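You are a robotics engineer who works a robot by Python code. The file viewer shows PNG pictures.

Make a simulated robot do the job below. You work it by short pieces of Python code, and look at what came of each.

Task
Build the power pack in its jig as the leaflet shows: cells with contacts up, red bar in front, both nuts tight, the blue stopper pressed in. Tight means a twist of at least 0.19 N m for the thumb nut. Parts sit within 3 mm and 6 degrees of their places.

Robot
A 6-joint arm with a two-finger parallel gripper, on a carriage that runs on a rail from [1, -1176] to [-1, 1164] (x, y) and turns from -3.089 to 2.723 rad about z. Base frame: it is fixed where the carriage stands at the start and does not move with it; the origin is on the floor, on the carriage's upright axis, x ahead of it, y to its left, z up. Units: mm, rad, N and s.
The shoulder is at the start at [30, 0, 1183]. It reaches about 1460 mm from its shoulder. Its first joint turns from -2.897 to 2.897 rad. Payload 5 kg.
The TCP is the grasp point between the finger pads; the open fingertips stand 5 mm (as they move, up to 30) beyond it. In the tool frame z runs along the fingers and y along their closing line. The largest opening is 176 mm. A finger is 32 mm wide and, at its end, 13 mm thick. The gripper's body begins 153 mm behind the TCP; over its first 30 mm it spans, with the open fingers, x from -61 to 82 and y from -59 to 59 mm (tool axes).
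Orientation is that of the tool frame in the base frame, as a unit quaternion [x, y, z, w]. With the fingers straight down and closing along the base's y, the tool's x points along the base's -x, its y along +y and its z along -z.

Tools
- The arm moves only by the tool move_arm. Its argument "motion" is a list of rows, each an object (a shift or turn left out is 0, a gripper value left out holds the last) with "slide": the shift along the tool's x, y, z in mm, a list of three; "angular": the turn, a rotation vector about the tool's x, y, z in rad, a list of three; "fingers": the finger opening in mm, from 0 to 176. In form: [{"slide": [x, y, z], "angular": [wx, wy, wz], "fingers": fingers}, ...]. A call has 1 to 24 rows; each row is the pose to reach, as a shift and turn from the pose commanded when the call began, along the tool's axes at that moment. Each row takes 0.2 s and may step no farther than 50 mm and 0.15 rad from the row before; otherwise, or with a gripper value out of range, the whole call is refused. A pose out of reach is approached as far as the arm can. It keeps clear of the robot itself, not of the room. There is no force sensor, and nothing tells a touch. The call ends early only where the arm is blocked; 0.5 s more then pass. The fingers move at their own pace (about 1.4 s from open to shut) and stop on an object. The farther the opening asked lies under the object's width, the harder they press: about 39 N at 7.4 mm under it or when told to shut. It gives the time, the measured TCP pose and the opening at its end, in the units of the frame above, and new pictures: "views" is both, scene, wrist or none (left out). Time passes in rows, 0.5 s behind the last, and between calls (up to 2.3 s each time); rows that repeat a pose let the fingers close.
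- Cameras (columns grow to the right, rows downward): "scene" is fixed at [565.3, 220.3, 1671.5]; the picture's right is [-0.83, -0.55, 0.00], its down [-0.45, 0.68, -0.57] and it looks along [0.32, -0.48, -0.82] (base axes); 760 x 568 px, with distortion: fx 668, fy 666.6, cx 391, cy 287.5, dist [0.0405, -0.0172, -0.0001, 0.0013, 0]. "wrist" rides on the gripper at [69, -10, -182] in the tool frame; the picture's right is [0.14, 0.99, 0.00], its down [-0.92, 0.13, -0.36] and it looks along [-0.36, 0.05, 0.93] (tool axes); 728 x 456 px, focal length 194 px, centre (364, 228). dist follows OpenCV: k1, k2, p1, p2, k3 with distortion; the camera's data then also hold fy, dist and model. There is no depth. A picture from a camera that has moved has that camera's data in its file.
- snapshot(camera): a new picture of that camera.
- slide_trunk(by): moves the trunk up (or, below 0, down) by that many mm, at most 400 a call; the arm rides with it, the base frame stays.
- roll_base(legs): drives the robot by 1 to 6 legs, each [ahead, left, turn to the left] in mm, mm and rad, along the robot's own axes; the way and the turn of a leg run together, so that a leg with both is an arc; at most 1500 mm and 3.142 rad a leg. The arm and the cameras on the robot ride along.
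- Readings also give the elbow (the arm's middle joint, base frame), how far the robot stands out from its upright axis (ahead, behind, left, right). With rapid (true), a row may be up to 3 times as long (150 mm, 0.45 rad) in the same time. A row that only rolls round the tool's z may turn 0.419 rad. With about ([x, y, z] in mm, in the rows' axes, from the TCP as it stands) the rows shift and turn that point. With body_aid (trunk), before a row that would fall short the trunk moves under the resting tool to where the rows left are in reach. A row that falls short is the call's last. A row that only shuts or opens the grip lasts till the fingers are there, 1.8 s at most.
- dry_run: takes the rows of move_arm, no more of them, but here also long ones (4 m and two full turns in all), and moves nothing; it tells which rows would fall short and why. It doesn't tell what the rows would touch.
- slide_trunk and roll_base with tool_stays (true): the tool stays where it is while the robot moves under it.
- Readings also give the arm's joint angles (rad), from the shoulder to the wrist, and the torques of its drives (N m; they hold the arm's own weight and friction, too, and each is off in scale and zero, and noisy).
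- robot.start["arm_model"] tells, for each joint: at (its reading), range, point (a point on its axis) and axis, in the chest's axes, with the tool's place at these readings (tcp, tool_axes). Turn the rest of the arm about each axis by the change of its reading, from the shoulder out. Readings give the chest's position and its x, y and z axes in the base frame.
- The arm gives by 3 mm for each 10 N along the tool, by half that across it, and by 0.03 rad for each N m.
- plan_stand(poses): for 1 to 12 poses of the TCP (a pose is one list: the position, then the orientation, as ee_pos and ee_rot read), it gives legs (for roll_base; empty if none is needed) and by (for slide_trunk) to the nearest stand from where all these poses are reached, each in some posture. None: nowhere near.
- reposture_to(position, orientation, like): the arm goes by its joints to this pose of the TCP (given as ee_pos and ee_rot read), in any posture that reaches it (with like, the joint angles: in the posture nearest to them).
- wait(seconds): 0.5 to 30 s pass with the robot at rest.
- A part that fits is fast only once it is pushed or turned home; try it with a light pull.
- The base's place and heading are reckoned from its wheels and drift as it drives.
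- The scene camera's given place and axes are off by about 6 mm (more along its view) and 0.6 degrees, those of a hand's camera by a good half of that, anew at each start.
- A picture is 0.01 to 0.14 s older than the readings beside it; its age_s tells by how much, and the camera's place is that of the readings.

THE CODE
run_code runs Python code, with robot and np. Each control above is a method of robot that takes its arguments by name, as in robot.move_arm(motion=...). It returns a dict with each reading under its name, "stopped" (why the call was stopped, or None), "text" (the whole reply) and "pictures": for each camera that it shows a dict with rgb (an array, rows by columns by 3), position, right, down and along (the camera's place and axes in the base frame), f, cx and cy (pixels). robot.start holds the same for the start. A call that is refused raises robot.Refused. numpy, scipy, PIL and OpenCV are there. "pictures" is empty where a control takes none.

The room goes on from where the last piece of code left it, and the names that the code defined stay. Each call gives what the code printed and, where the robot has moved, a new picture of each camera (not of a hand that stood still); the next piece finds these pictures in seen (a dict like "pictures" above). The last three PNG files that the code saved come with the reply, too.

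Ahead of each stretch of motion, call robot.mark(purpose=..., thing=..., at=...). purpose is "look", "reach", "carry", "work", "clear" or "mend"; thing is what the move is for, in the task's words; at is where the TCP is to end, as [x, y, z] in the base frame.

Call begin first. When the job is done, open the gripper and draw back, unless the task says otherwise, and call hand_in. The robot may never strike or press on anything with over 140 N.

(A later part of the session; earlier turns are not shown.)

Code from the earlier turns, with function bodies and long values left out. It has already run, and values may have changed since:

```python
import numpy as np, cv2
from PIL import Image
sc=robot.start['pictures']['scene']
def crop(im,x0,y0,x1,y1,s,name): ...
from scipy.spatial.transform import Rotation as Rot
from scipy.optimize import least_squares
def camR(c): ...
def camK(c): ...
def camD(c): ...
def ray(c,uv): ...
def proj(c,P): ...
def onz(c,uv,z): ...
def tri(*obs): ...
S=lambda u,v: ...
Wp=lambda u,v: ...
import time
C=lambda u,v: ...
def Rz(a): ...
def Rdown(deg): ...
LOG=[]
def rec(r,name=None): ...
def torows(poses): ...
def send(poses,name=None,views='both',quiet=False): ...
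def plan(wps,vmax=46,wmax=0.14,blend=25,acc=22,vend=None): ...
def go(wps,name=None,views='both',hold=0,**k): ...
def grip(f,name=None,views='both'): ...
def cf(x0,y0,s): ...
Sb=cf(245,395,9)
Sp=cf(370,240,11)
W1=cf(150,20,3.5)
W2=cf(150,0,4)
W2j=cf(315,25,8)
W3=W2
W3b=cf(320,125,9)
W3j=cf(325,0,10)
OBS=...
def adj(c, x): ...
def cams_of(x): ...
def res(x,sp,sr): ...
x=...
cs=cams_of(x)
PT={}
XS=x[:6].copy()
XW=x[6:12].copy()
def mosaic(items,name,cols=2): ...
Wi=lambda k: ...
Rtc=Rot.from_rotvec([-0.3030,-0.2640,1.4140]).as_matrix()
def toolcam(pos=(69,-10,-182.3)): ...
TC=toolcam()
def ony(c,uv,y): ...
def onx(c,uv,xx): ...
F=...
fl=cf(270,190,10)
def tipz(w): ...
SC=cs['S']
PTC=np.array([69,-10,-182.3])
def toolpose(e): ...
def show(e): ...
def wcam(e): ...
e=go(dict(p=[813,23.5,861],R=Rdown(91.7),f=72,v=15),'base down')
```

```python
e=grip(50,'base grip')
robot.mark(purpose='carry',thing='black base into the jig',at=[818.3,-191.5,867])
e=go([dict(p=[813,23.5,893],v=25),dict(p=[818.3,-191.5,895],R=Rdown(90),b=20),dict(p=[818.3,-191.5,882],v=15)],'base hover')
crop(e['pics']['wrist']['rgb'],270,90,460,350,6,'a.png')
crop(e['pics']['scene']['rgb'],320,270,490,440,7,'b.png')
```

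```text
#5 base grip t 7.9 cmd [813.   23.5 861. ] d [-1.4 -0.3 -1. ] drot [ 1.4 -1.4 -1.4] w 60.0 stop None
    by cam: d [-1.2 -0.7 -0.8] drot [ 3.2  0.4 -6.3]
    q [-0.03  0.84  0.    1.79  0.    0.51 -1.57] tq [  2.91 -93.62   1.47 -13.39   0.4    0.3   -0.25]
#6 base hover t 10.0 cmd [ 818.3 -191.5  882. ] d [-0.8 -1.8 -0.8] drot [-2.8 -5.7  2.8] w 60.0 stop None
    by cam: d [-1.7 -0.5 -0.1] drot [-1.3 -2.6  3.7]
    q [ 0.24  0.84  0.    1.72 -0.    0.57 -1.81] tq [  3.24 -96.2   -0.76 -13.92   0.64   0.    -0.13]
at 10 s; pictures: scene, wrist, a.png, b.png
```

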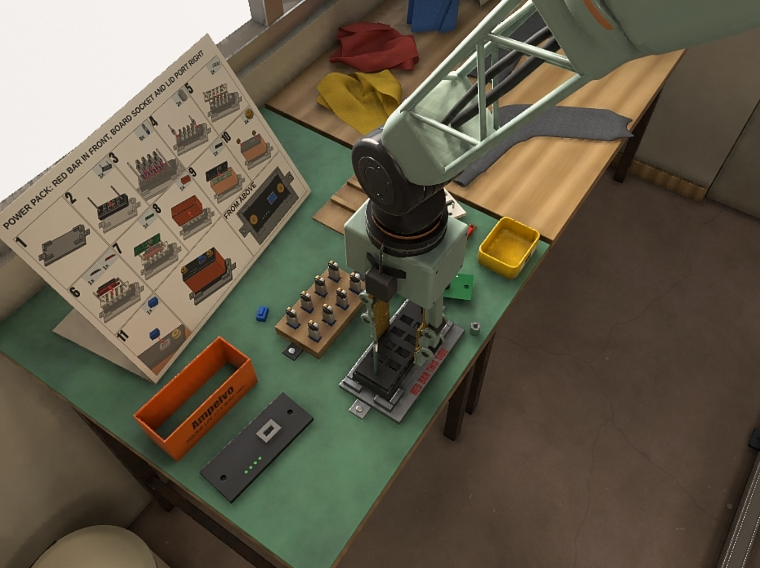

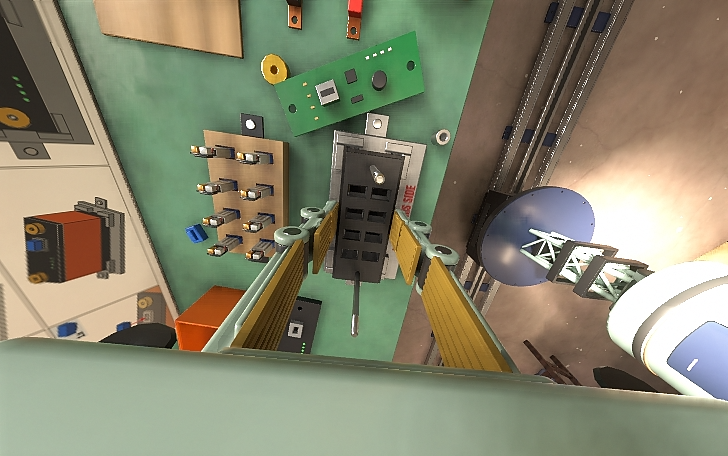

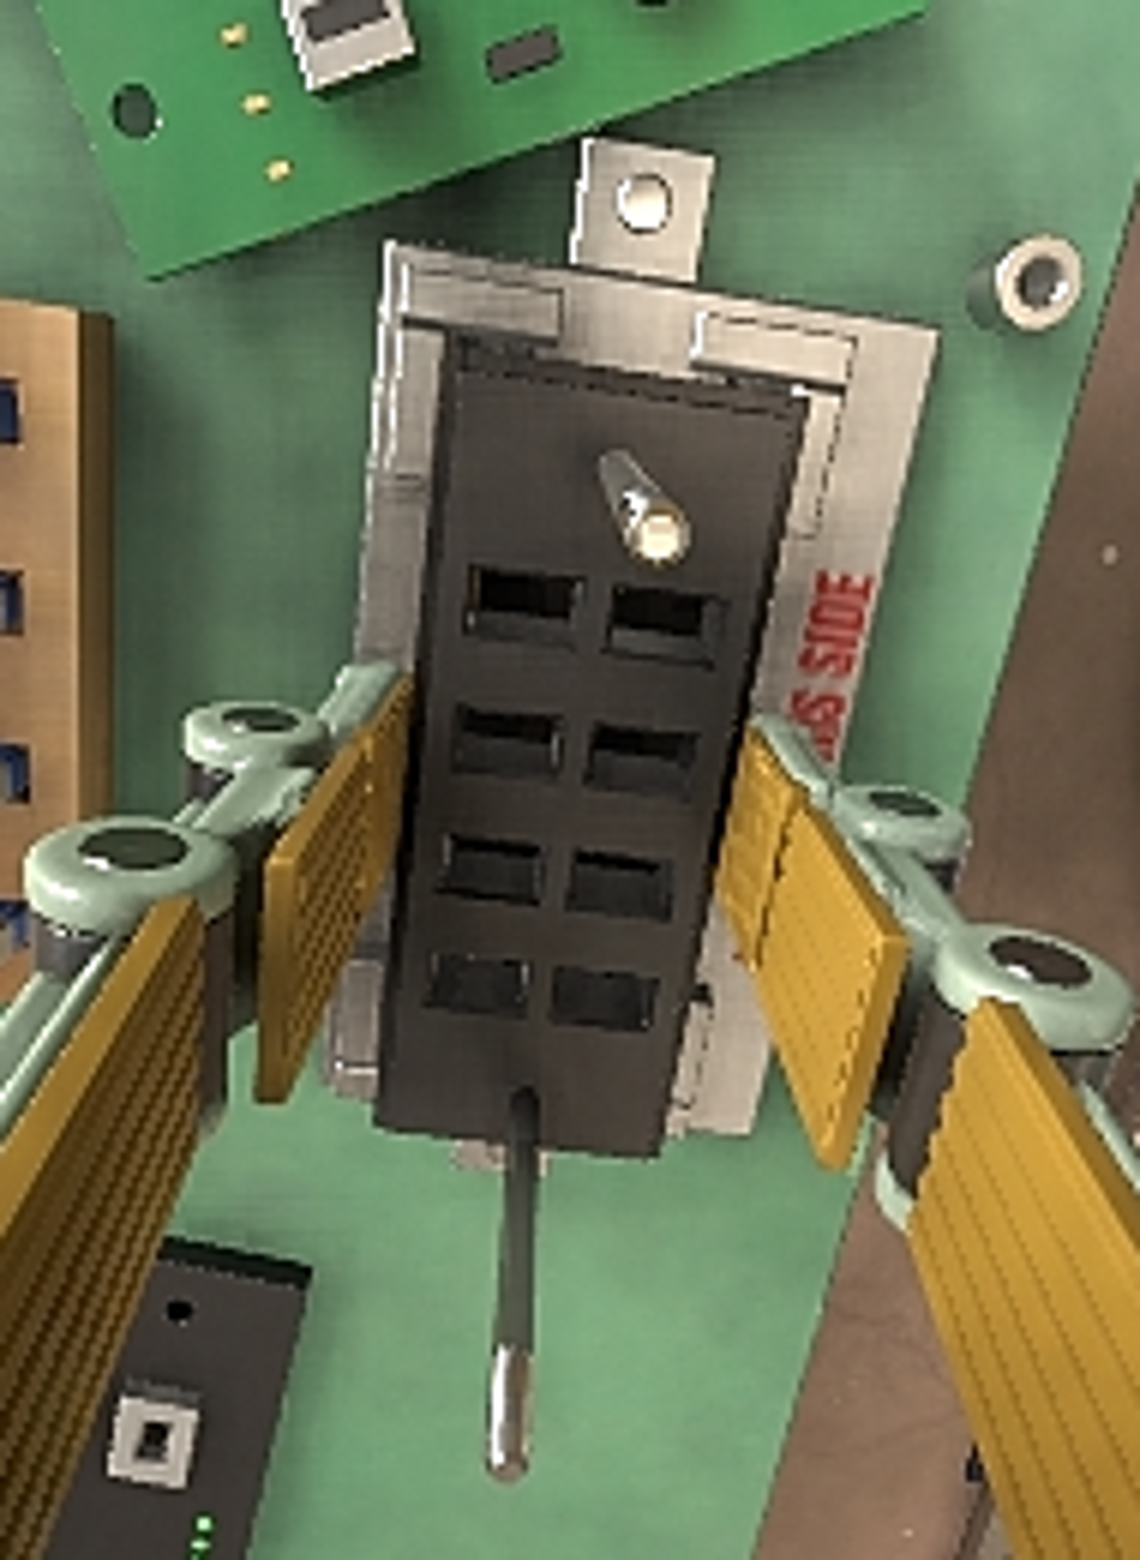

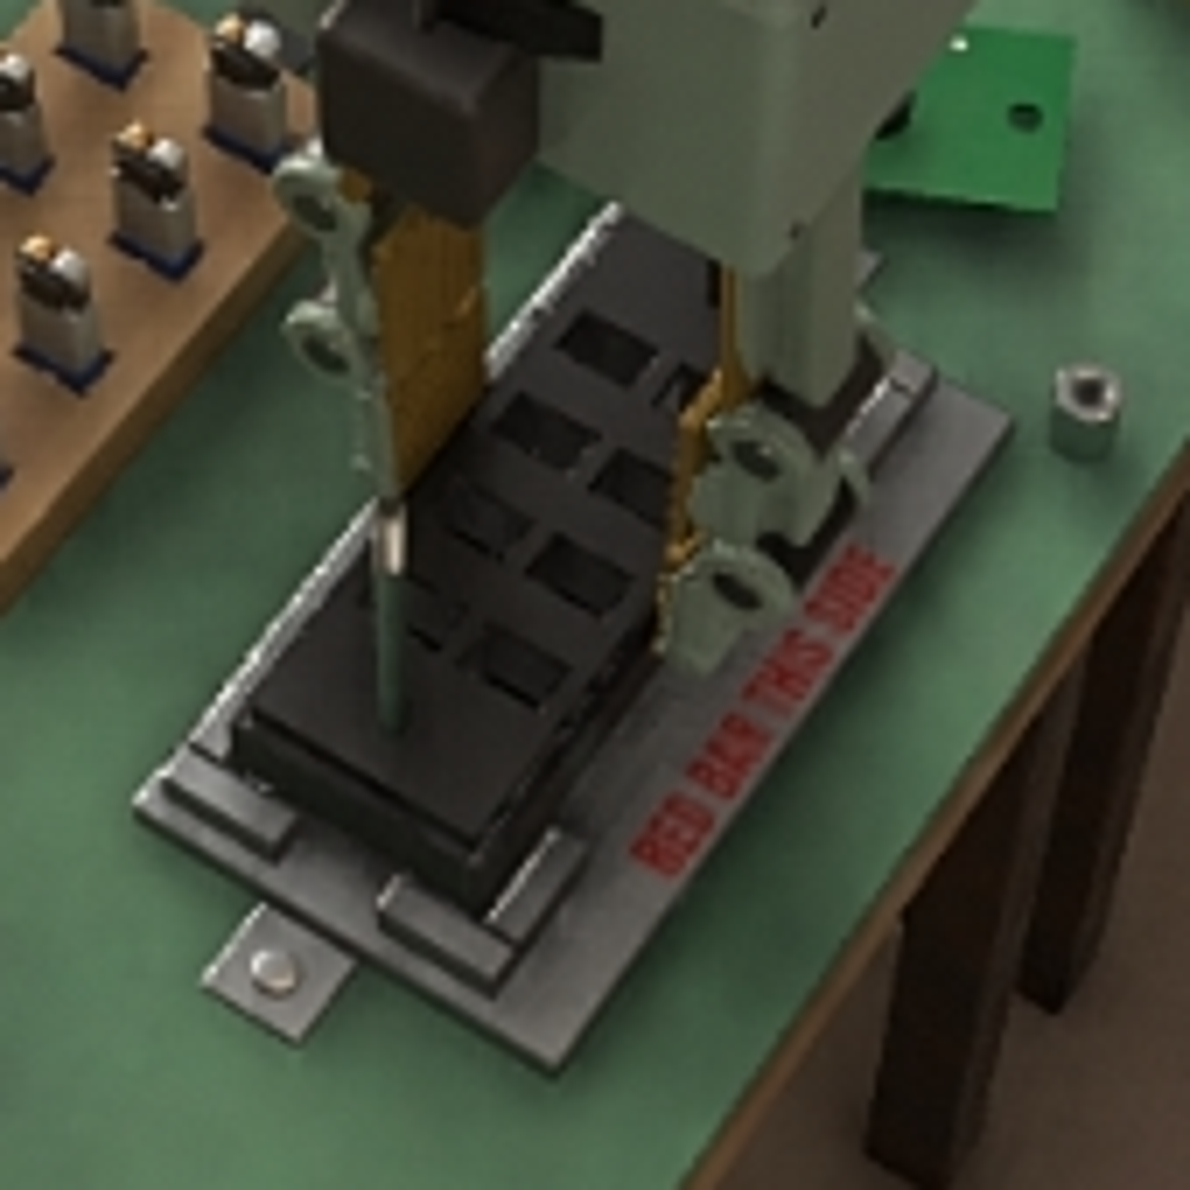

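```python
from scipy.sparse import lil_matrix
def prep(rgb):
    g=np.sqrt(rgb.astype(np.float32)/255+0.02); return cv2.GaussianBlur(g,(0,0),0.7)
VIEWS={}   # key -> dict(raw cam, img, dx)
def addview(k):
    if k not in VIEWS:
        c=sc if k=='S' else LOG[k]['pics']['wrist']
        VIEWS[k]=dict(raw=c,img=prep(c['rgb']),dx=np.zeros(6))
def vcam(k):
    v=VIEWS[k]
    return adj(v['raw'],XS) if k=='S' else adj(adj(v['raw'],XW),v['dx'])
def sample(img,c,P,e1,e2,s,n):
    a=np.arange(-n,n+1)*s;A,B=np.meshgrid(a,a);Q=P+A[...,None]*e1+B[...,None]*e2
    uv=proj(c,Q.reshape(-1,3)).reshape(2*n+1,2*n+1,2).astype(np.float32)-0.5
    if uv.min()<0 or uv[...,0].max()>img.shape[1]-1 or uv[...,1].max()>img.shape[0]-1: return None
    return cv2.remap(img,uv[...,0],uv[...,1],cv2.INTER_CUBIC)
def axes(n):
    e1=np.cross([0,1.,0],n);e1/=np.linalg.norm(e1);return e1,np.cross(n,e1)
def mmpx(c,P):
    return float((P-c['position'])@c['along'])/c['f']
def match(lm,k,CC,srch=6,n=10,thr=0.86):
    cr=CC[lm['ref']];ct=CC[k];P=lm['P'];nn=lm['n']
    if mmpx(ct,P)<0.2: return None
    o,d=ray(cr,lm['uv']);P0=o+d*((P-o)@nn)/(d@nn);e1,e2=axes(nn)
    m1,m2=mmpx(cr,P0),mmpx(ct,P0)
    if max(m1,m2)/min(m1,m2)>2.4: return None
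    s=0.5*max(m1,m2)
    T=sample(VIEWS[lm['ref']]['img'],cr,P0,e1,e2,s,n);I=sample(VIEWS[k]['img'],ct,P0,e1,e2,s,n+srch)
    if T is None or I is None: return None
    M=cv2.matchTemplate(I,T,cv2.TM_CCOEFF_NORMED);j,i=np.unravel_index(M.argmax(),M.shape)
    if M[j,i]<thr or min(i,j)==0 or max(i,j)==2*srch: return None
    g=np.array([M[j,i+1]-M[j,i-1],M[j+1,i]-M[j-1,i]])/2
    H=np.array([[M[j,i+1]+M[j,i-1]-2*M[j,i],0],[0,M[j+1,i]+M[j-1,i]-2*M[j,i]]]);H[0,1]=H[1,0]=(M[j+1,i+1]+M[j-1,i-1]-M[j+1,i-1]-M[j-1,i+1])/4
    ev=np.linalg.eigvalsh(-H)
    if ev[0]<0.008: return None
    dd=-np.linalg.solve(H,g)
    if np.abs(dd).max()>1: return None
    Q=P0+(i-srch+dd[0])*s*e1+(j-srch+dd[1])*s*e2
    return proj(ct,Q)[0],float(M[j,i])
for k in ['S',0,1,2,3,4,6]: addview(k)
for k in range(4): VIEWS[k]['dx']=x[12+6*k:18+6*k].copy()
CC={k:vcam(k) for k in VIEWS}
# leaflet plane
A=tri((CC['S'],(1243/4,20+685/4)),(CC[1],W1(66,222)))
B=tri((CC['S'],(622/4,20+1455/4)),(CC[2],W2(178,1053)),(CC[3],(146,185)))
Cn=tri((CC['S'],(1122/4,20+670/4)),(CC[1],(133,115)));D=tri((CC['S'],(618/4,20+1255/4)),(CC[1],W1(67,957)),(CC[3],(66,140)));E=tri((CC['S'],(808/4,20+957/4)),(CC[1],W1(30,775)))
print(A,B,Cn,D,E)
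```

```text
(array([1124.71, -378.16,  826.83]), [0.7, 0.7]) (array([1077.53,   37.16,  834.25]), [2.3, 3.0, 4.8]) (array([1140.21, -324.15,  875.13]), [0.4, 0.4]) (array([1130.07,  -10.75,  868.61]), [14.9, 24.1, 10.8]) (array([1131.6 , -134.33,  892.83]), [0.6, 0.6])
at 10 s; pictures: none, as the robot has not moved
```

```python
nL=np.cross(Cn[0]-A[0],E[0]-A[0]);nL/=np.linalg.norm(nL);PL=A[0].copy();UP=np.array([0,0,1.])
LM=[]
def newlms(k,others,minm=2,maxc=400):
    CC={q:vcam(q) for q in [k]+others}
    g=cv2.cvtColor(VIEWS[k]['img'],cv2.COLOR_RGB2GRAY);mask=np.zeros(g.shape,np.uint8);mask[8:330,8:-8]=255
    for lm in LM:
        if k in lm['obs']: cv2.circle(mask,tuple(int(v) for v in lm['obs'][k]),6,0,-1)
    pts=cv2.goodFeaturesToTrack(g,maxc,0.004,7,mask=mask,blockSize=5).reshape(-1,2)+0.5;cnt=0
    for uv in pts:
        o,d=ray(CC[k],uv);cand=[]
        for z in (826,832,841):
            if d[2]<-0.3:
                P=o+d*(z-o[2])/d[2]
                if 725<P[0]<1110 and -700<P[1]<125: cand.append((P,UP))
        t=(PL-o)@nL/(d@nL);P=o+d*t
        if t>0 and 826<P[2]<1150 and -385<P[1]<50: cand.append((P,nL))
        best=None
        for P,nn in cand:
            lm=dict(P=P,n=nn,ref=k,uv=uv.copy(),obs={k:uv.copy()});sco=0
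            for q in others:
                m=match(lm,q,CC,srch=7)
                if m: lm['obs'][q]=m[0];sco+=m[1]
            if len(lm['obs'])>minm and (best is None or sco>best[0]): best=(sco,lm)
        if best:
            lm=best[1];pos=np.array([CC[q]['position'] for q in lm['obs']])
            if np.ptp(pos,axis=0).max()<90: continue
            P,_=tri(*[(CC[q],u) for q,u in lm['obs'].items()])
            if max(np.linalg.norm(proj(CC[q],P)[0]-u) for q,u in lm['obs'].items())<1.2 and np.linalg.norm(P-lm['P'])<14:
                lm['P']=P;LM.append(lm);cnt+=1
    return cnt
def rematch(keys,lms=None):
    CC={q:vcam(q) for q in VIEWS}
    for lm in (lms or LM):
        for q in keys:
            if q==lm['ref']: continue
            if lm.get('until') is not None and q!='S' and q>lm['until']: continue
            m=match(lm,q,CC,srch=5)
            if m: lm['obs'][q]=m[0]
            else: lm['obs'].pop(q,None)
SP,SR=0.5,0.0015
def BA(verbose=True):
    global XS,XW
    ks=[k for k in VIEWS if k!='S'];idx={k:12+6*i for i,k in enumerate(ks)};nc=12+6*len(ks)
    L=[lm for lm in LM if len(lm['obs'])>=2]
    ob={k:([i for i,lm in enumerate(L) if k in lm['obs']],) for k in VIEWS}
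    ob={k:(np.array(v[0],int),np.array([L[i]['obs'][k] for i in v[0]]).reshape(-1,2)) for k,v in ob.items()}
    def rs(x):
        P=x[nc:].reshape(-1,3);r=[]
        for k,(ii,uv) in ob.items():
            c=adj(sc,x[:6]) if k=='S' else adj(adj(VIEWS[k]['raw'],x[6:12]),x[idx[k]:idx[k]+6])
            if len(ii):
                q=((proj(c,P[ii])-uv)/0.22).ravel(); r.append(np.sign(q)*np.sqrt(4*np.log1p(q*q/4)))
        r+=[x[:3]/5,x[3:6]/0.008,x[6:9]/2.5,x[9:12]/0.005,(x[12:nc].reshape(-1,6)/np.array([SP]*3+[SR]*3)).ravel()]
        return np.concatenate(r)
    x0=np.r_[XS,XW,np.concatenate([VIEWS[k]['dx'] for k in ks]),np.concatenate([lm['P'] for lm in L])]
    m=len(rs(x0));Sp_=lil_matrix((m,len(x0)),dtype=int);r0=0
    for k,(ii,uv) in ob.items():
        n2=2*len(ii)
        if n2==0: continue
        if k=='S': Sp_[r0:r0+n2,0:6]=1
        else: Sp_[r0:r0+n2,6:12]=1;Sp_[r0:r0+n2,idx[k]:idx[k]+6]=1
        for j,i in enumerate(ii): Sp_[r0+2*j:r0+2*j+2,nc+3*i:nc+3*i+3]=1
        r0+=n2
    for j in range(nc): Sp_[r0+j,j]=1
    from scipy.optimize._numdiff import approx_derivative,group_columns
    from scipy.sparse.linalg import spsolve
    import scipy.sparse as sps
    Sp_=Sp_.tocsr();grp=group_columns(Sp_);x=x0.copy();lam=1e-6
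    for it in range(25):
        r=rs(x);J=approx_derivative(rs,x,method='2-point',abs_step=1e-6,sparsity=(Sp_,grp),f0=r);H=(J.T@J).tocsc();g=J.T@r
        while True:
            dx=-spsolve(H+lam*sps.diags(H.diagonal()+1e-9),g)
            c1=(rs(x+dx)**2).sum()
            if c1<=r@r or lam>1e3: break
            lam*=10
        x=x+dx;lam=max(lam/10,1e-9)
        if r@r-c1<0.01: break
    XS=x[:6].copy();XW=x[6:12].copy()
    for k in ks: VIEWS[k]['dx']=x[idx[k]:idx[k]+6].copy()
    for i,lm in enumerate(L): lm['P']=x[nc+3*i:nc+3*i+3].copy()
    if verbose:
        print('it',it,'lms',len(L),'XS',XS[:3],XS[3:]*1000,'XW',XW[:3],XW[3:]*1000)
        for k,(ii,uv) in ob.items():
            if len(ii)==0 or (verbose==2 and k!='S' and k<max(ks)-6): continue
            er=np.linalg.norm(proj(vcam(k),np.array([L[i]['P'] for i in ii]))-uv,axis=1)
            print(k,len(ii),'med err %.2f'%np.median(er),VIEWS[k]['dx'][:3],VIEWS[k]['dx'][3:]*1000)
t=time.time()
allk=list(VIEWS)
for k in [6,2,1,3,4]: print(k,newlms(k,[q for q in allk if q!=k]))
BA();rematch(allk);BA();print(time.time()-t)
im=np.array(Image.fromarray(sc['rgb']).resize((1520,1136)))
for lm in LM: cv2.circle(im,tuple(int(v*2) for v in proj(vcam('S'),lm['P'])[0]),3,(255,0,255),-1)
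Image.fromarray(im).save('a.png')
```

```text
6 63
2 60
1 52
3 26
4 4
it 6 lms 205 XS [ 0.93 -4.99 -3.87] [ 6.82  3.22 -2.32] XW [-0.81 -1.29  0.93] [3.05 1.89 5.37]
S 153 med err 0.09 [0. 0. 0.] [0. 0. 0.]
0 53 med err 0.10 [ 0.01 -0.12  0.16] [ 0.25  0.02 -0.13]
1 161 med err 0.07 [-0.12  0.53  0.2 ] [-1.47  1.52  0.39]
2 139 med err 0.08 [ 0.51 -0.03 -0.38] [1.02 0.17 0.57]
3 51 med err 0.09 [-0.31  0.84  0.43] [ 0.74 -0.31 -0.26]
4 31 med err 0.10 [ 0.33 -0.61 -0.44] [ 1.44 -0.96 -0.31]
6 100 med err 0.08 [-0.45 -0.67  0.06] [-1.71 -0.27  0.23]
it 4 lms 205 XS [ 0.12 -5.   -4.3 ] [ 6.77  3.94 -2.28] XW [-0.89 -1.34  1.  ] [2.89 1.79 5.54]
S 175 med err 0.10 [0. 0. 0.] [0. 0. 0.]
0 52 med err 0.11 [ 0.   -0.14  0.21] [ 0.3   0.13 -0.13]
1 160 med err 0.07 [-0.16  0.58  0.07] [-1.38  1.78  0.64]
2 138 med err 0.07 [ 0.48  0.04 -0.43] [1.12 0.31 0.75]
3 56 med err 0.09 [-0.34  0.8   0.47] [ 0.64 -0.29 -0.58]
4 33 med err 0.13 [ 0.4  -0.68 -0.4 ] [ 1.2  -1.39 -0.58]
6 105 med err 0.08 [-0.41 -0.66  0.12] [-1.62 -0.38  0.4 ]
82.38266587257385
at 10 s; pictures: a.png
```

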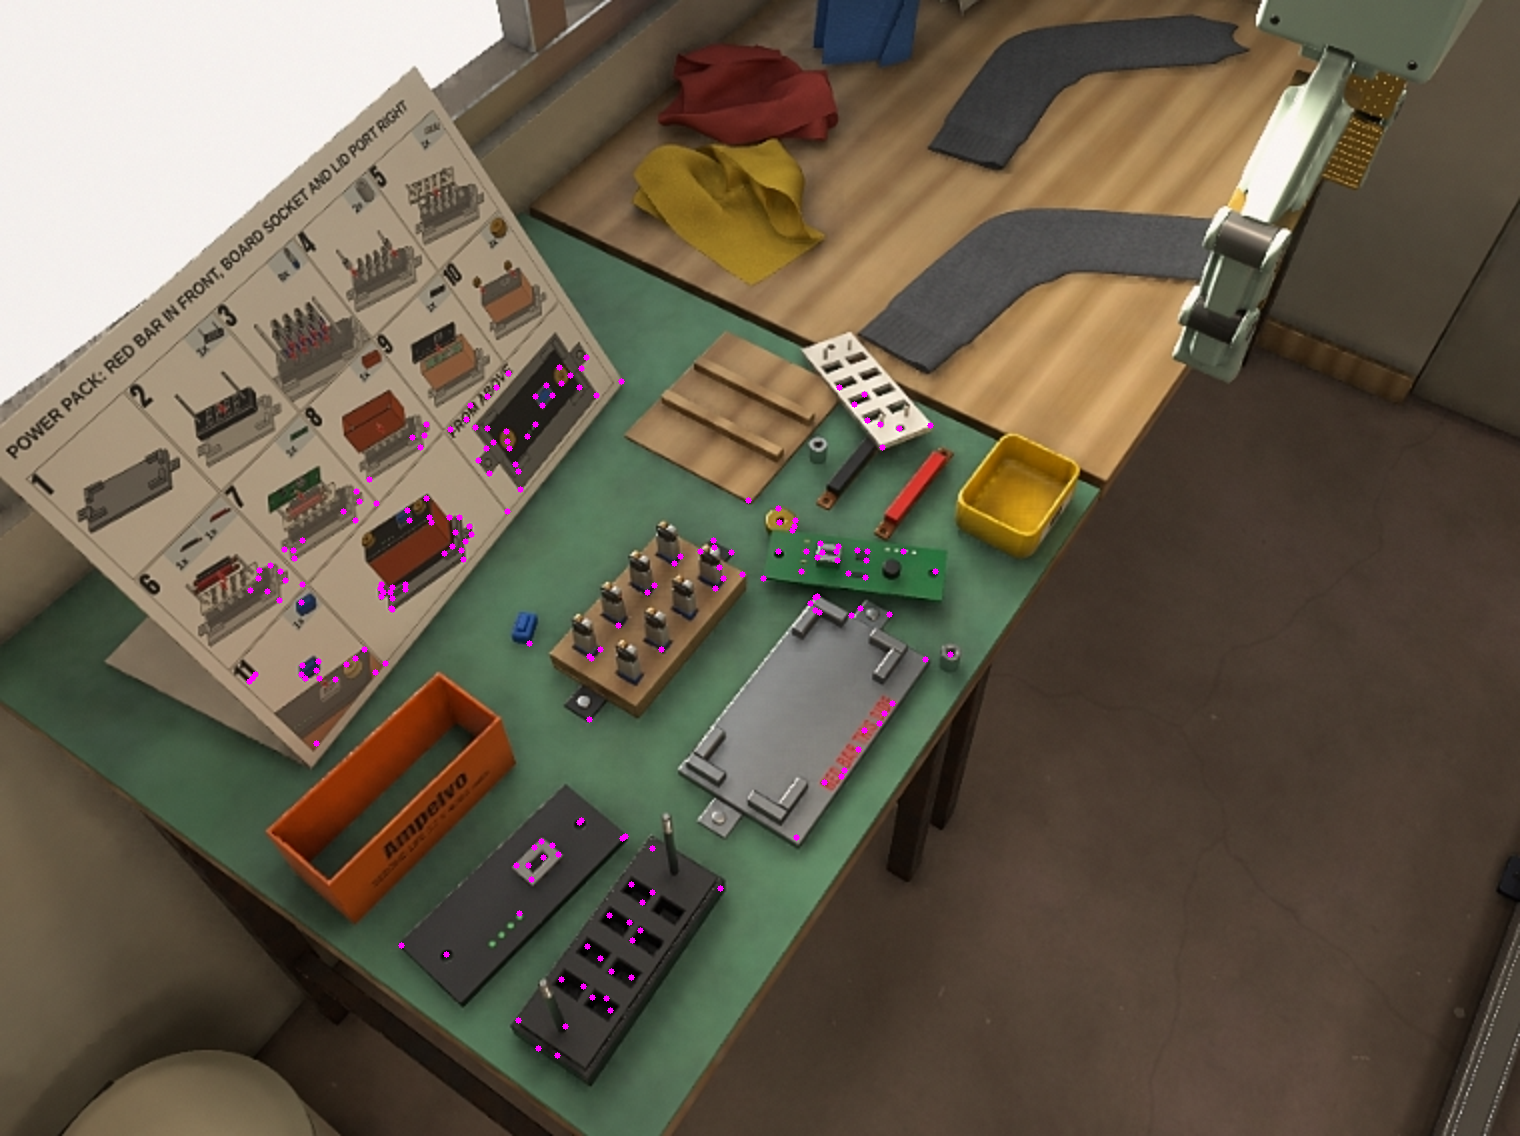

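```python
def retri(show=False):
    CC={k:vcam(k) for k in VIEWS}
    for n in OBS:
        PT[n]=tri(*[(CC[v],uv) for v,uv in OBS[n].items()])[0]
        if show: print(n,PT[n].round(1))
    return CC
CC=retri(True)
def truetool(k):
    c=adj(VIEWS[k]['raw'],np.zeros(6));T=toolcam();cw=vcam(k)
    R=camR(cw)@camR(T).T;return cw['position']-R@T['position'],R
for k in [1,2,3,4,6]:
    p,R=truetool(k);print(k,p-LOG[k]['cp'],Rot.from_matrix(R@LOG[k]['cR'].T).as_rotvec()*1000)
W6=cf(270,90,6)
pk6=[(526,603),(661,624),(508,741),(641,760),(493,870),(620,885),(477,984),(604,996)]
def pnp(c,model,uvs,p0,yaw0,sig=(50,50,50,0.01,0.01,1),su=0.3):
    def r(v):
        R=Rot.from_rotvec([v[3],v[4],0]).as_matrix()@Rz(yaw0+v[5])
        return np.r_[((proj(c,model@R.T+p0+v[:3])-uvs)/su).ravel(),v/np.array(sig)]
    o=least_squares(r,np.zeros(6),x_scale=[1,1,1,.01,.01,.01]);v=o.x
    return p0+v[:3],v[3:5]*1000,np.degrees(yaw0+v[5]),np.abs(o.fun[:-6]).max()*su
BM=np.array([[sx*12,y,0] for y in (-36,-12,12,36) for sx in (1,-1)]+[[0,-59.5,83.5],[0,59.5,83.5]])
print(pnp(CC[6],BM,np.array([W6(*p) for p in pk6+[(657,537),(507,1463)]]),np.array([818,-191,869.]),0))
W4=cf(270,100,6)
print(pnp(CC[4],BM,np.array([W4(*p) for p in [(523,547),(663,566),(505,684),(641,704),(490,811),(619,827),(476,926),(601,941),(655,477),(506,1410)]]),np.array([813,24,847.]),0))
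print('jig inner',[onz(CC[2],W2j(*p),PT['jigFL'][2]).round(1) for p in [(292,352),(275,545),(690,420),(668,615),(415,372),(580,402),(207,1215),(196,1352),(545,1268),(528,1400),(292,1362),(420,1378)]])
```

```text
jigscrewR [ 818.  -294.   826.3]
jigscrewL [818.8 -90.  826.4]
jigtabL1 [830.3 -80.7 824.2]
jigtabL2 [806.8 -80.7 825.5]
jigtabR1 [ 829.4 -302.1  826.6]
jigtabR2 [ 806.3 -302.2  826.4]
jigFR [ 761.  -280.4  829.4]
jigFL [ 760.8 -103.1  830. ]
jigBL [ 863.  -103.8  828.8]
rackscrewR [ 953.5 -274.7  826.3]
rackscrewL [ 953.8 -110.5  827.4]
rackFR [ 913.1 -262.5  840. ]
rackFL [ 912.2 -122.5  842.4]
rackBL [ 992.7 -122.3  842.1]
rackBR [ 993.2 -262.3  840.5]
spacerA [ 748.6 -289.6  838.7]
spacerB [ 939.2 -404.8  839.4]
nut [ 923.1 -324.4  834.9]
red1 [ 853.2 -368.7  823.2]
red2 [ 852.1 -464.6  826.5]
black1 [ 907.9 -368.7  824.5]
pcbh1 [ 795.4 -344.   839.2]
pcbh2 [ 904.1 -293.4  839.9]
pcbc1 [ 901.6 -268.7  838. ]
pcbc2 [ 777.1 -325.2  840.5]
pcbc3 [ 796.2 -368.6  839.8]
whitec1 [ 869.9 -472.9  842.4]
whitec2 [ 894.  -430.7  841.1]
whiteh [ 891.  -456.2  841.6]
wood1 [ 957.2 -333.5  826.8]
wood2 [1085.1 -332.2  826.9]
lidh1 [894.  -32.1 830.5]
lidh2 [908.2  87.1 830.8]
lidport [898.    6.8 837. ]
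lidc1 [920.9 -49.6 830.1]
lidc2 [861.1 -42.9 832.1]
led1 [885.   41.8 832.3]
studR [815.1 -35.4 930.1]
studL [812.4  84.1 928.5]
casec1 [965.  -46.4 885.5]
casec2 [974.7 102.9 887.7]
casec3 [1033.1   98.5  888.6]
casec4 [1022.4  -49.4  888.1]
caseb1 [964.1 -45.5 823.1]
caseb2 [975.4 102.7 822.8]
stopper [1031.3 -136.6  833.8]
tablec [730.2 120.9 822.3]
pk0 [826.6 -11.  846.1]
pk1 [802.5 -11.8 845.6]
pk2 [825.7  13.1 845.9]
pk3 [802.   12.4 845.9]
pk4 [825.4  37.  845.5]
pk5 [801.5  36.5 845.3]
pk6 [824.6  60.9 845.9]
pk7 [800.8  60.3 845.4]
1 [-0.98 -0.16  0.95] [0.95 3.72 1.3 ]
2 [-1.34 -0.58 -0.35] [-3.86 -0.08 -1.67]
3 [-0.2   1.22 -0.23] [-6.86 -0.42 -3.82]
4 [-0.16 -0.77 -1.38] [ 3.95  1.75 -5.5 ]
6 [-1.15 -0.69 -0.35] [ 0.29 -2.62  3.19]
(array([ 817.56, -190.35,  866.83]), array([-2.38, -4.52]), np.float64(0.16504110783352607), np.float64(0.6731455620501947))
(array([813.38,  24.86, 845.71]), array([ 4.27, -0.58]), np.float64(1.3621033086574883), np.float64(0.3301276281682704))
jig inner [array([ 848.7, -267.3,  830. ]), array([ 848.4, -242.6,  830. ]), array([ 787.9, -267.7,  830. ]), array([ 786. , -242.2,  830. ]), array([ 830.1, -267.5,  830. ]), array([ 804.8, -267.5,  830. ]), array([ 848.6, -140.2,  830. ]), array([ 848.1, -115.5,  830. ]), array([ 787.2, -139.6,  830. ]), array([ 786. , -115.3,  830. ]), array([ 830.4, -116.1,  830. ]), array([ 806.6, -116.6,  830. ])]
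at 10 s; pictures: none, as the robot has not moved
```

```python
def locate(k,verbose=True):
    addview(k);v=VIEWS[k]
    for it in range(2):
        CC={q:vcam(q) for q in VIEWS};ms=[]
        for lm in LM:
            if lm.get('until') is not None and k>lm['until']: continue
            m=match(lm,k,CC,srch=6 if it==0 else 4)
            if m: ms.append((lm,m[0]))
        P=np.array([m[0]['P'] for m in ms]);uv=np.array([m[1] for m in ms]);c0=adj(v['raw'],XW)
        def rs(d):
            q=((proj(adj(c0,d),P)-uv)/0.22).ravel();return np.r_[np.sign(q)*np.sqrt(4*np.log1p(q*q/4)),d[:3]/SP,d[3:]/SR]
        v['dx']=least_squares(rs,v['dx'],x_scale=[1,1,1,.003,.003,.003]).x
    er=np.linalg.norm(proj(vcam(k),P)-uv,axis=1)
    for (lm,u),q in zip(ms,er):
        if q<1: lm['obs'][k]=u
    p,R=truetool(k)
    if verbose: print('  loc',k,len(ms),'med %.2f'%np.median(er),'true-cmd',(p-LOG[k]['cp']).round(2),(Rot.from_matrix(R@LOG[k]['cR'].T).as_rotvec()*1000).round(1))
    return vcam(k)
def retire(x0,x1,y0,y1,until,z0=0,z1=2000):
    for lm in LM:
        P=lm['P']
        if x0<P[0]<x1 and y0<P[1]<y1 and z0<P[2]<z1 and lm.get('until') is None: lm['until']=until
retire(775,850,-58,108,4)
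e=go([dict(p=[818.9,-192.6,879],R=Rdown(89.65),v=8,b=1),dict(p=[818.9,-192.6,867.5],v=6)],'base set')
c=locate(len(LOG)-1)
crop(e['pics']['wrist']['rgb'],270,90,460,350,6,'a.png')
crop(e['pics']['scene']['rgb'],320,270,490,440,7,'b.png')
```

```text
#7 base set t 10.9 cmd [ 818.9 -192.6  867.5] d [-0.6 -0.3  1.2] drot [-1.4 -4.2  3.3] w 60.0 stop None
    by cam: d [-0.3 -1.1  0.5] drot [ 2.  -2.1  2.8]
    q [ 0.24  0.86  0.    1.72  0.    0.56 -1.81] tq [  1.06 -95.87  -0.62 -13.31   0.54   0.03   0.35]
  loc 7 93 med 0.10 true-cmd [-0.84 -0.44  1.32] [ 1.2 -2.5  3.3]
at 11 s; pictures: scene, wrist, a.png, b.png
```

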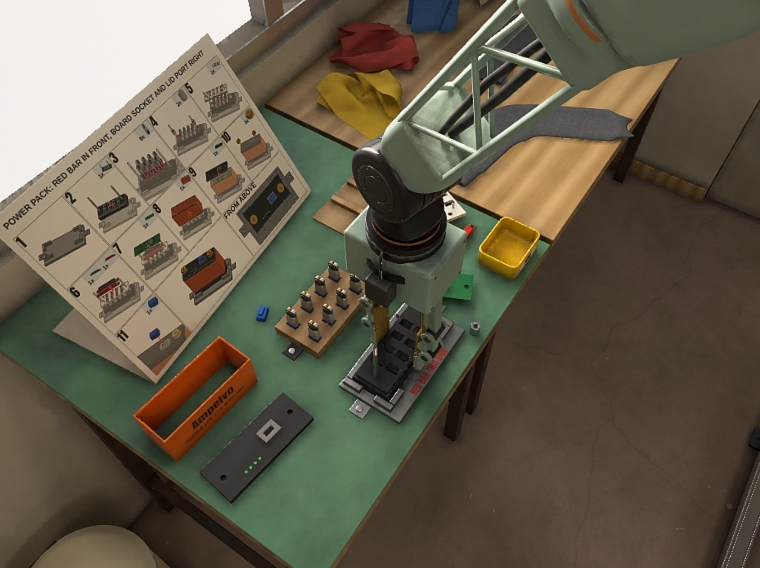

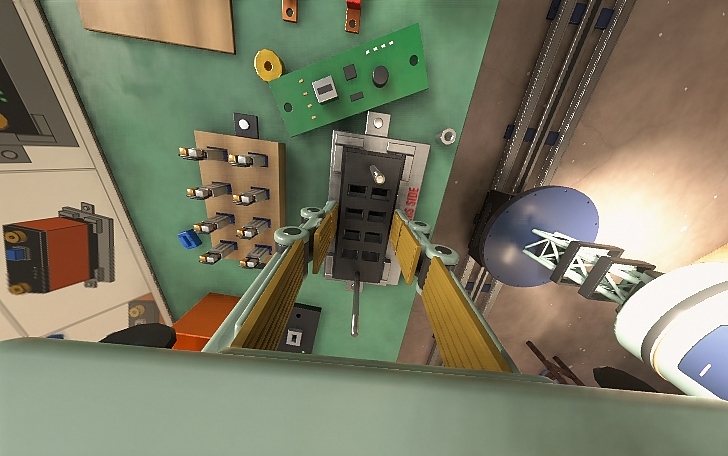

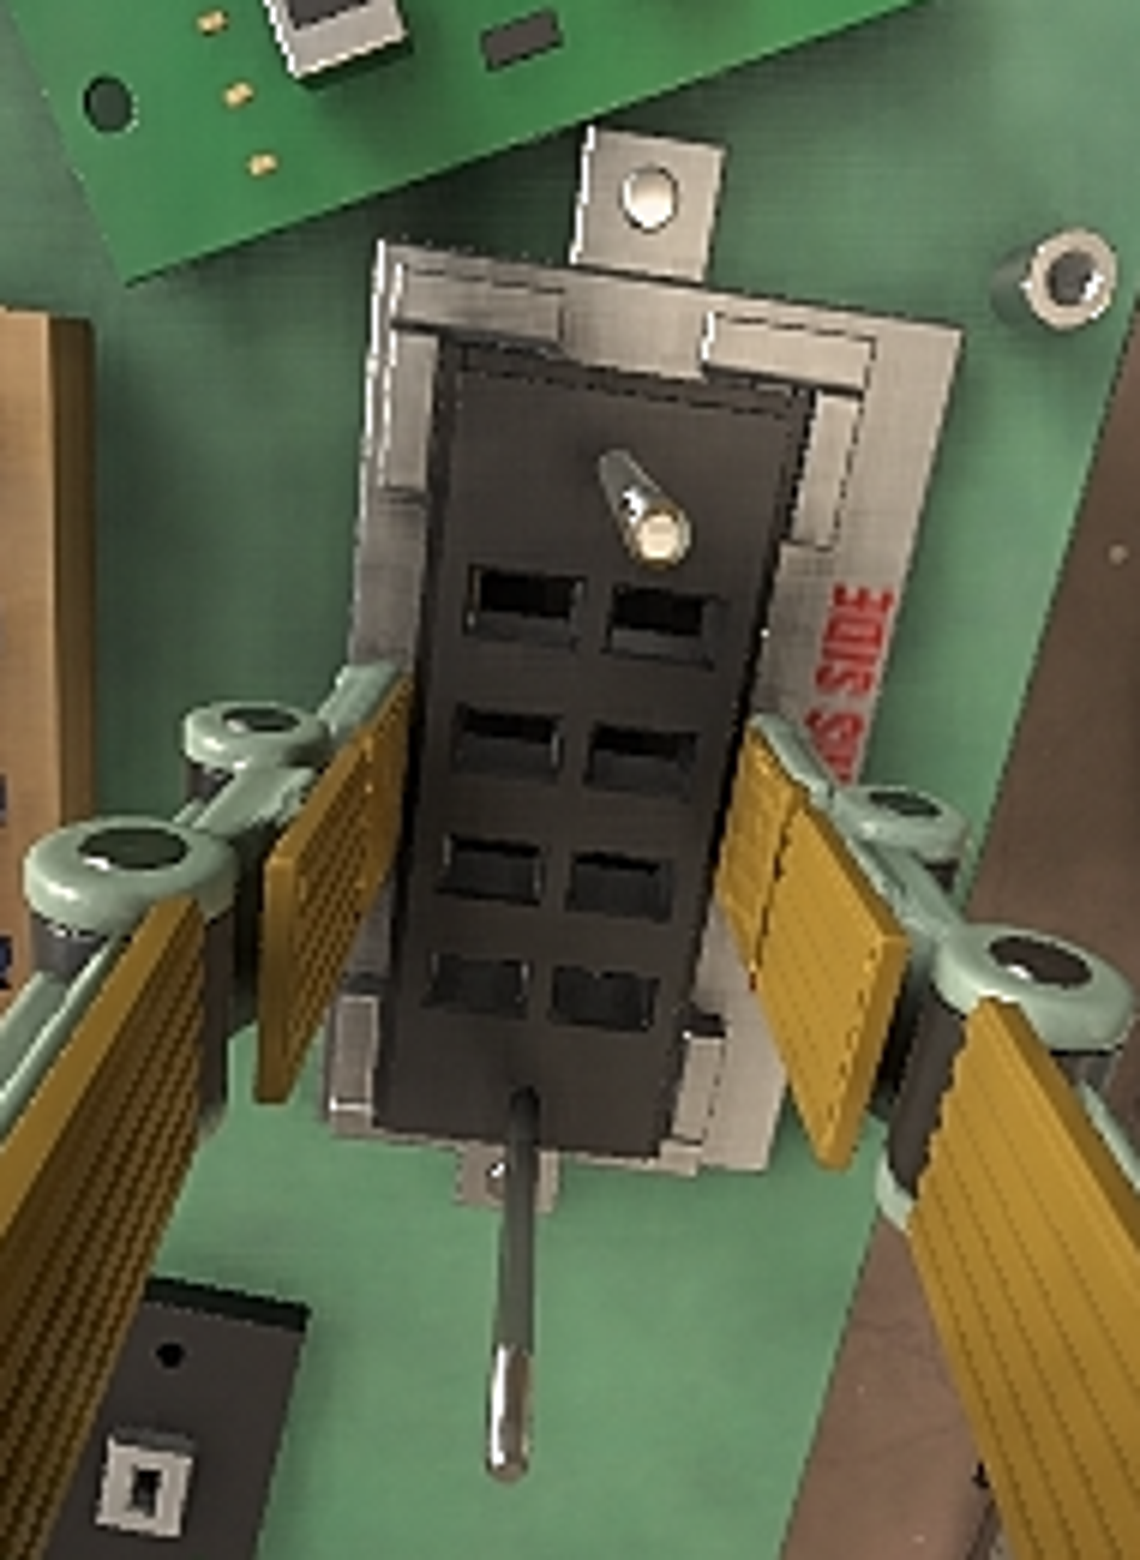

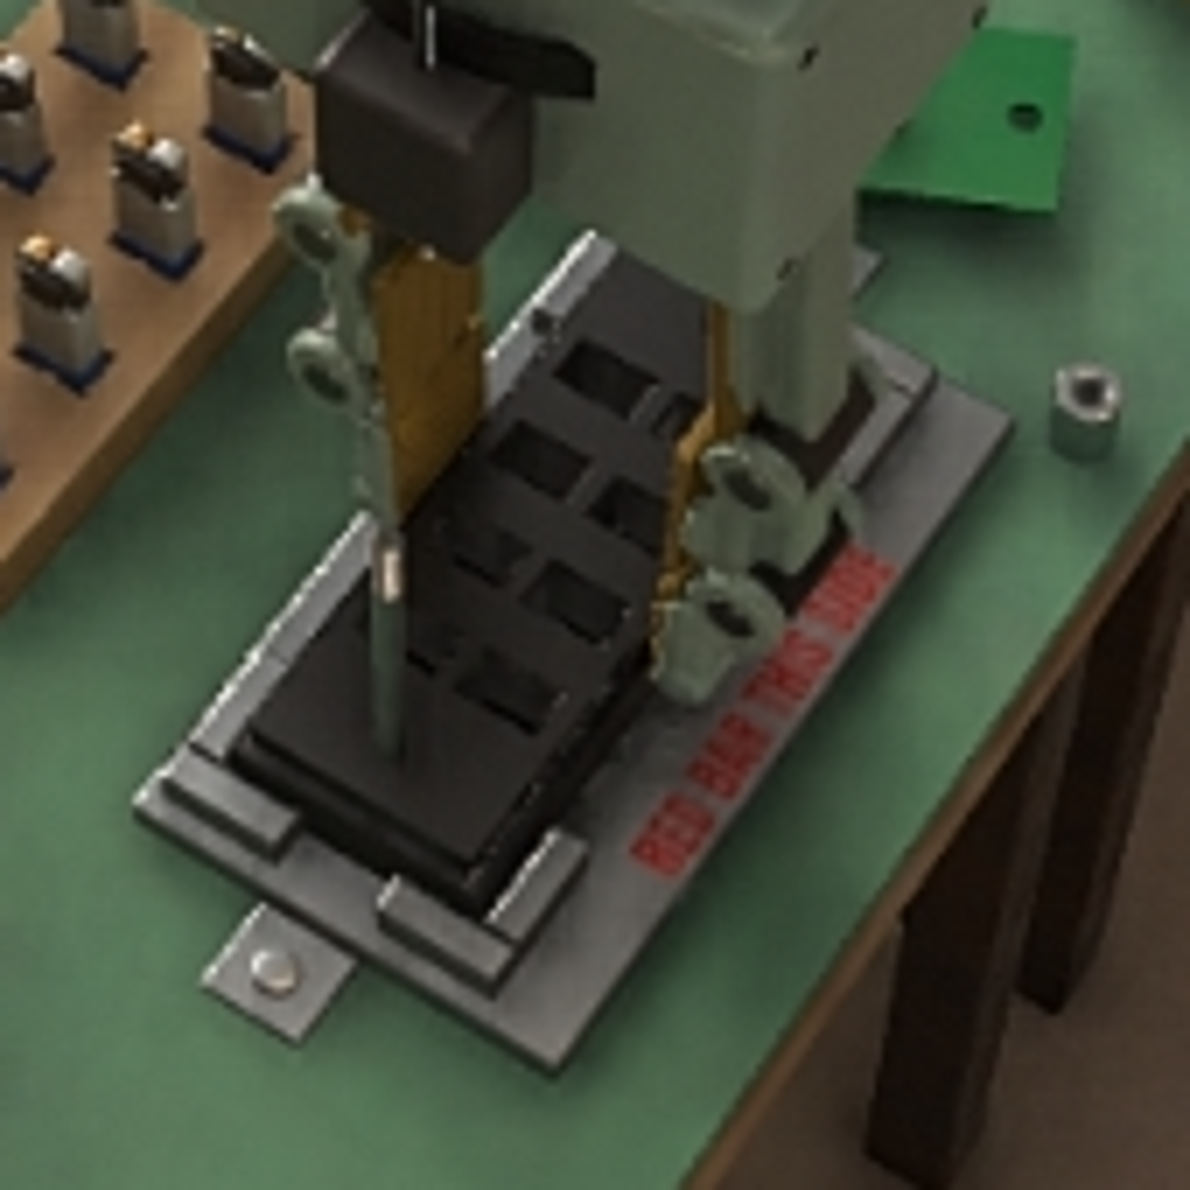

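```python
crop(Wi(7),170,105,295,275,9,'a.png')
crop(Wi(2),205,35,305,195,10,'b.png')
crop(Wi(3),190,0,300,60,12,'c.png')
```

```text
at 11 s; pictures: a.png, b.png, c.png
```

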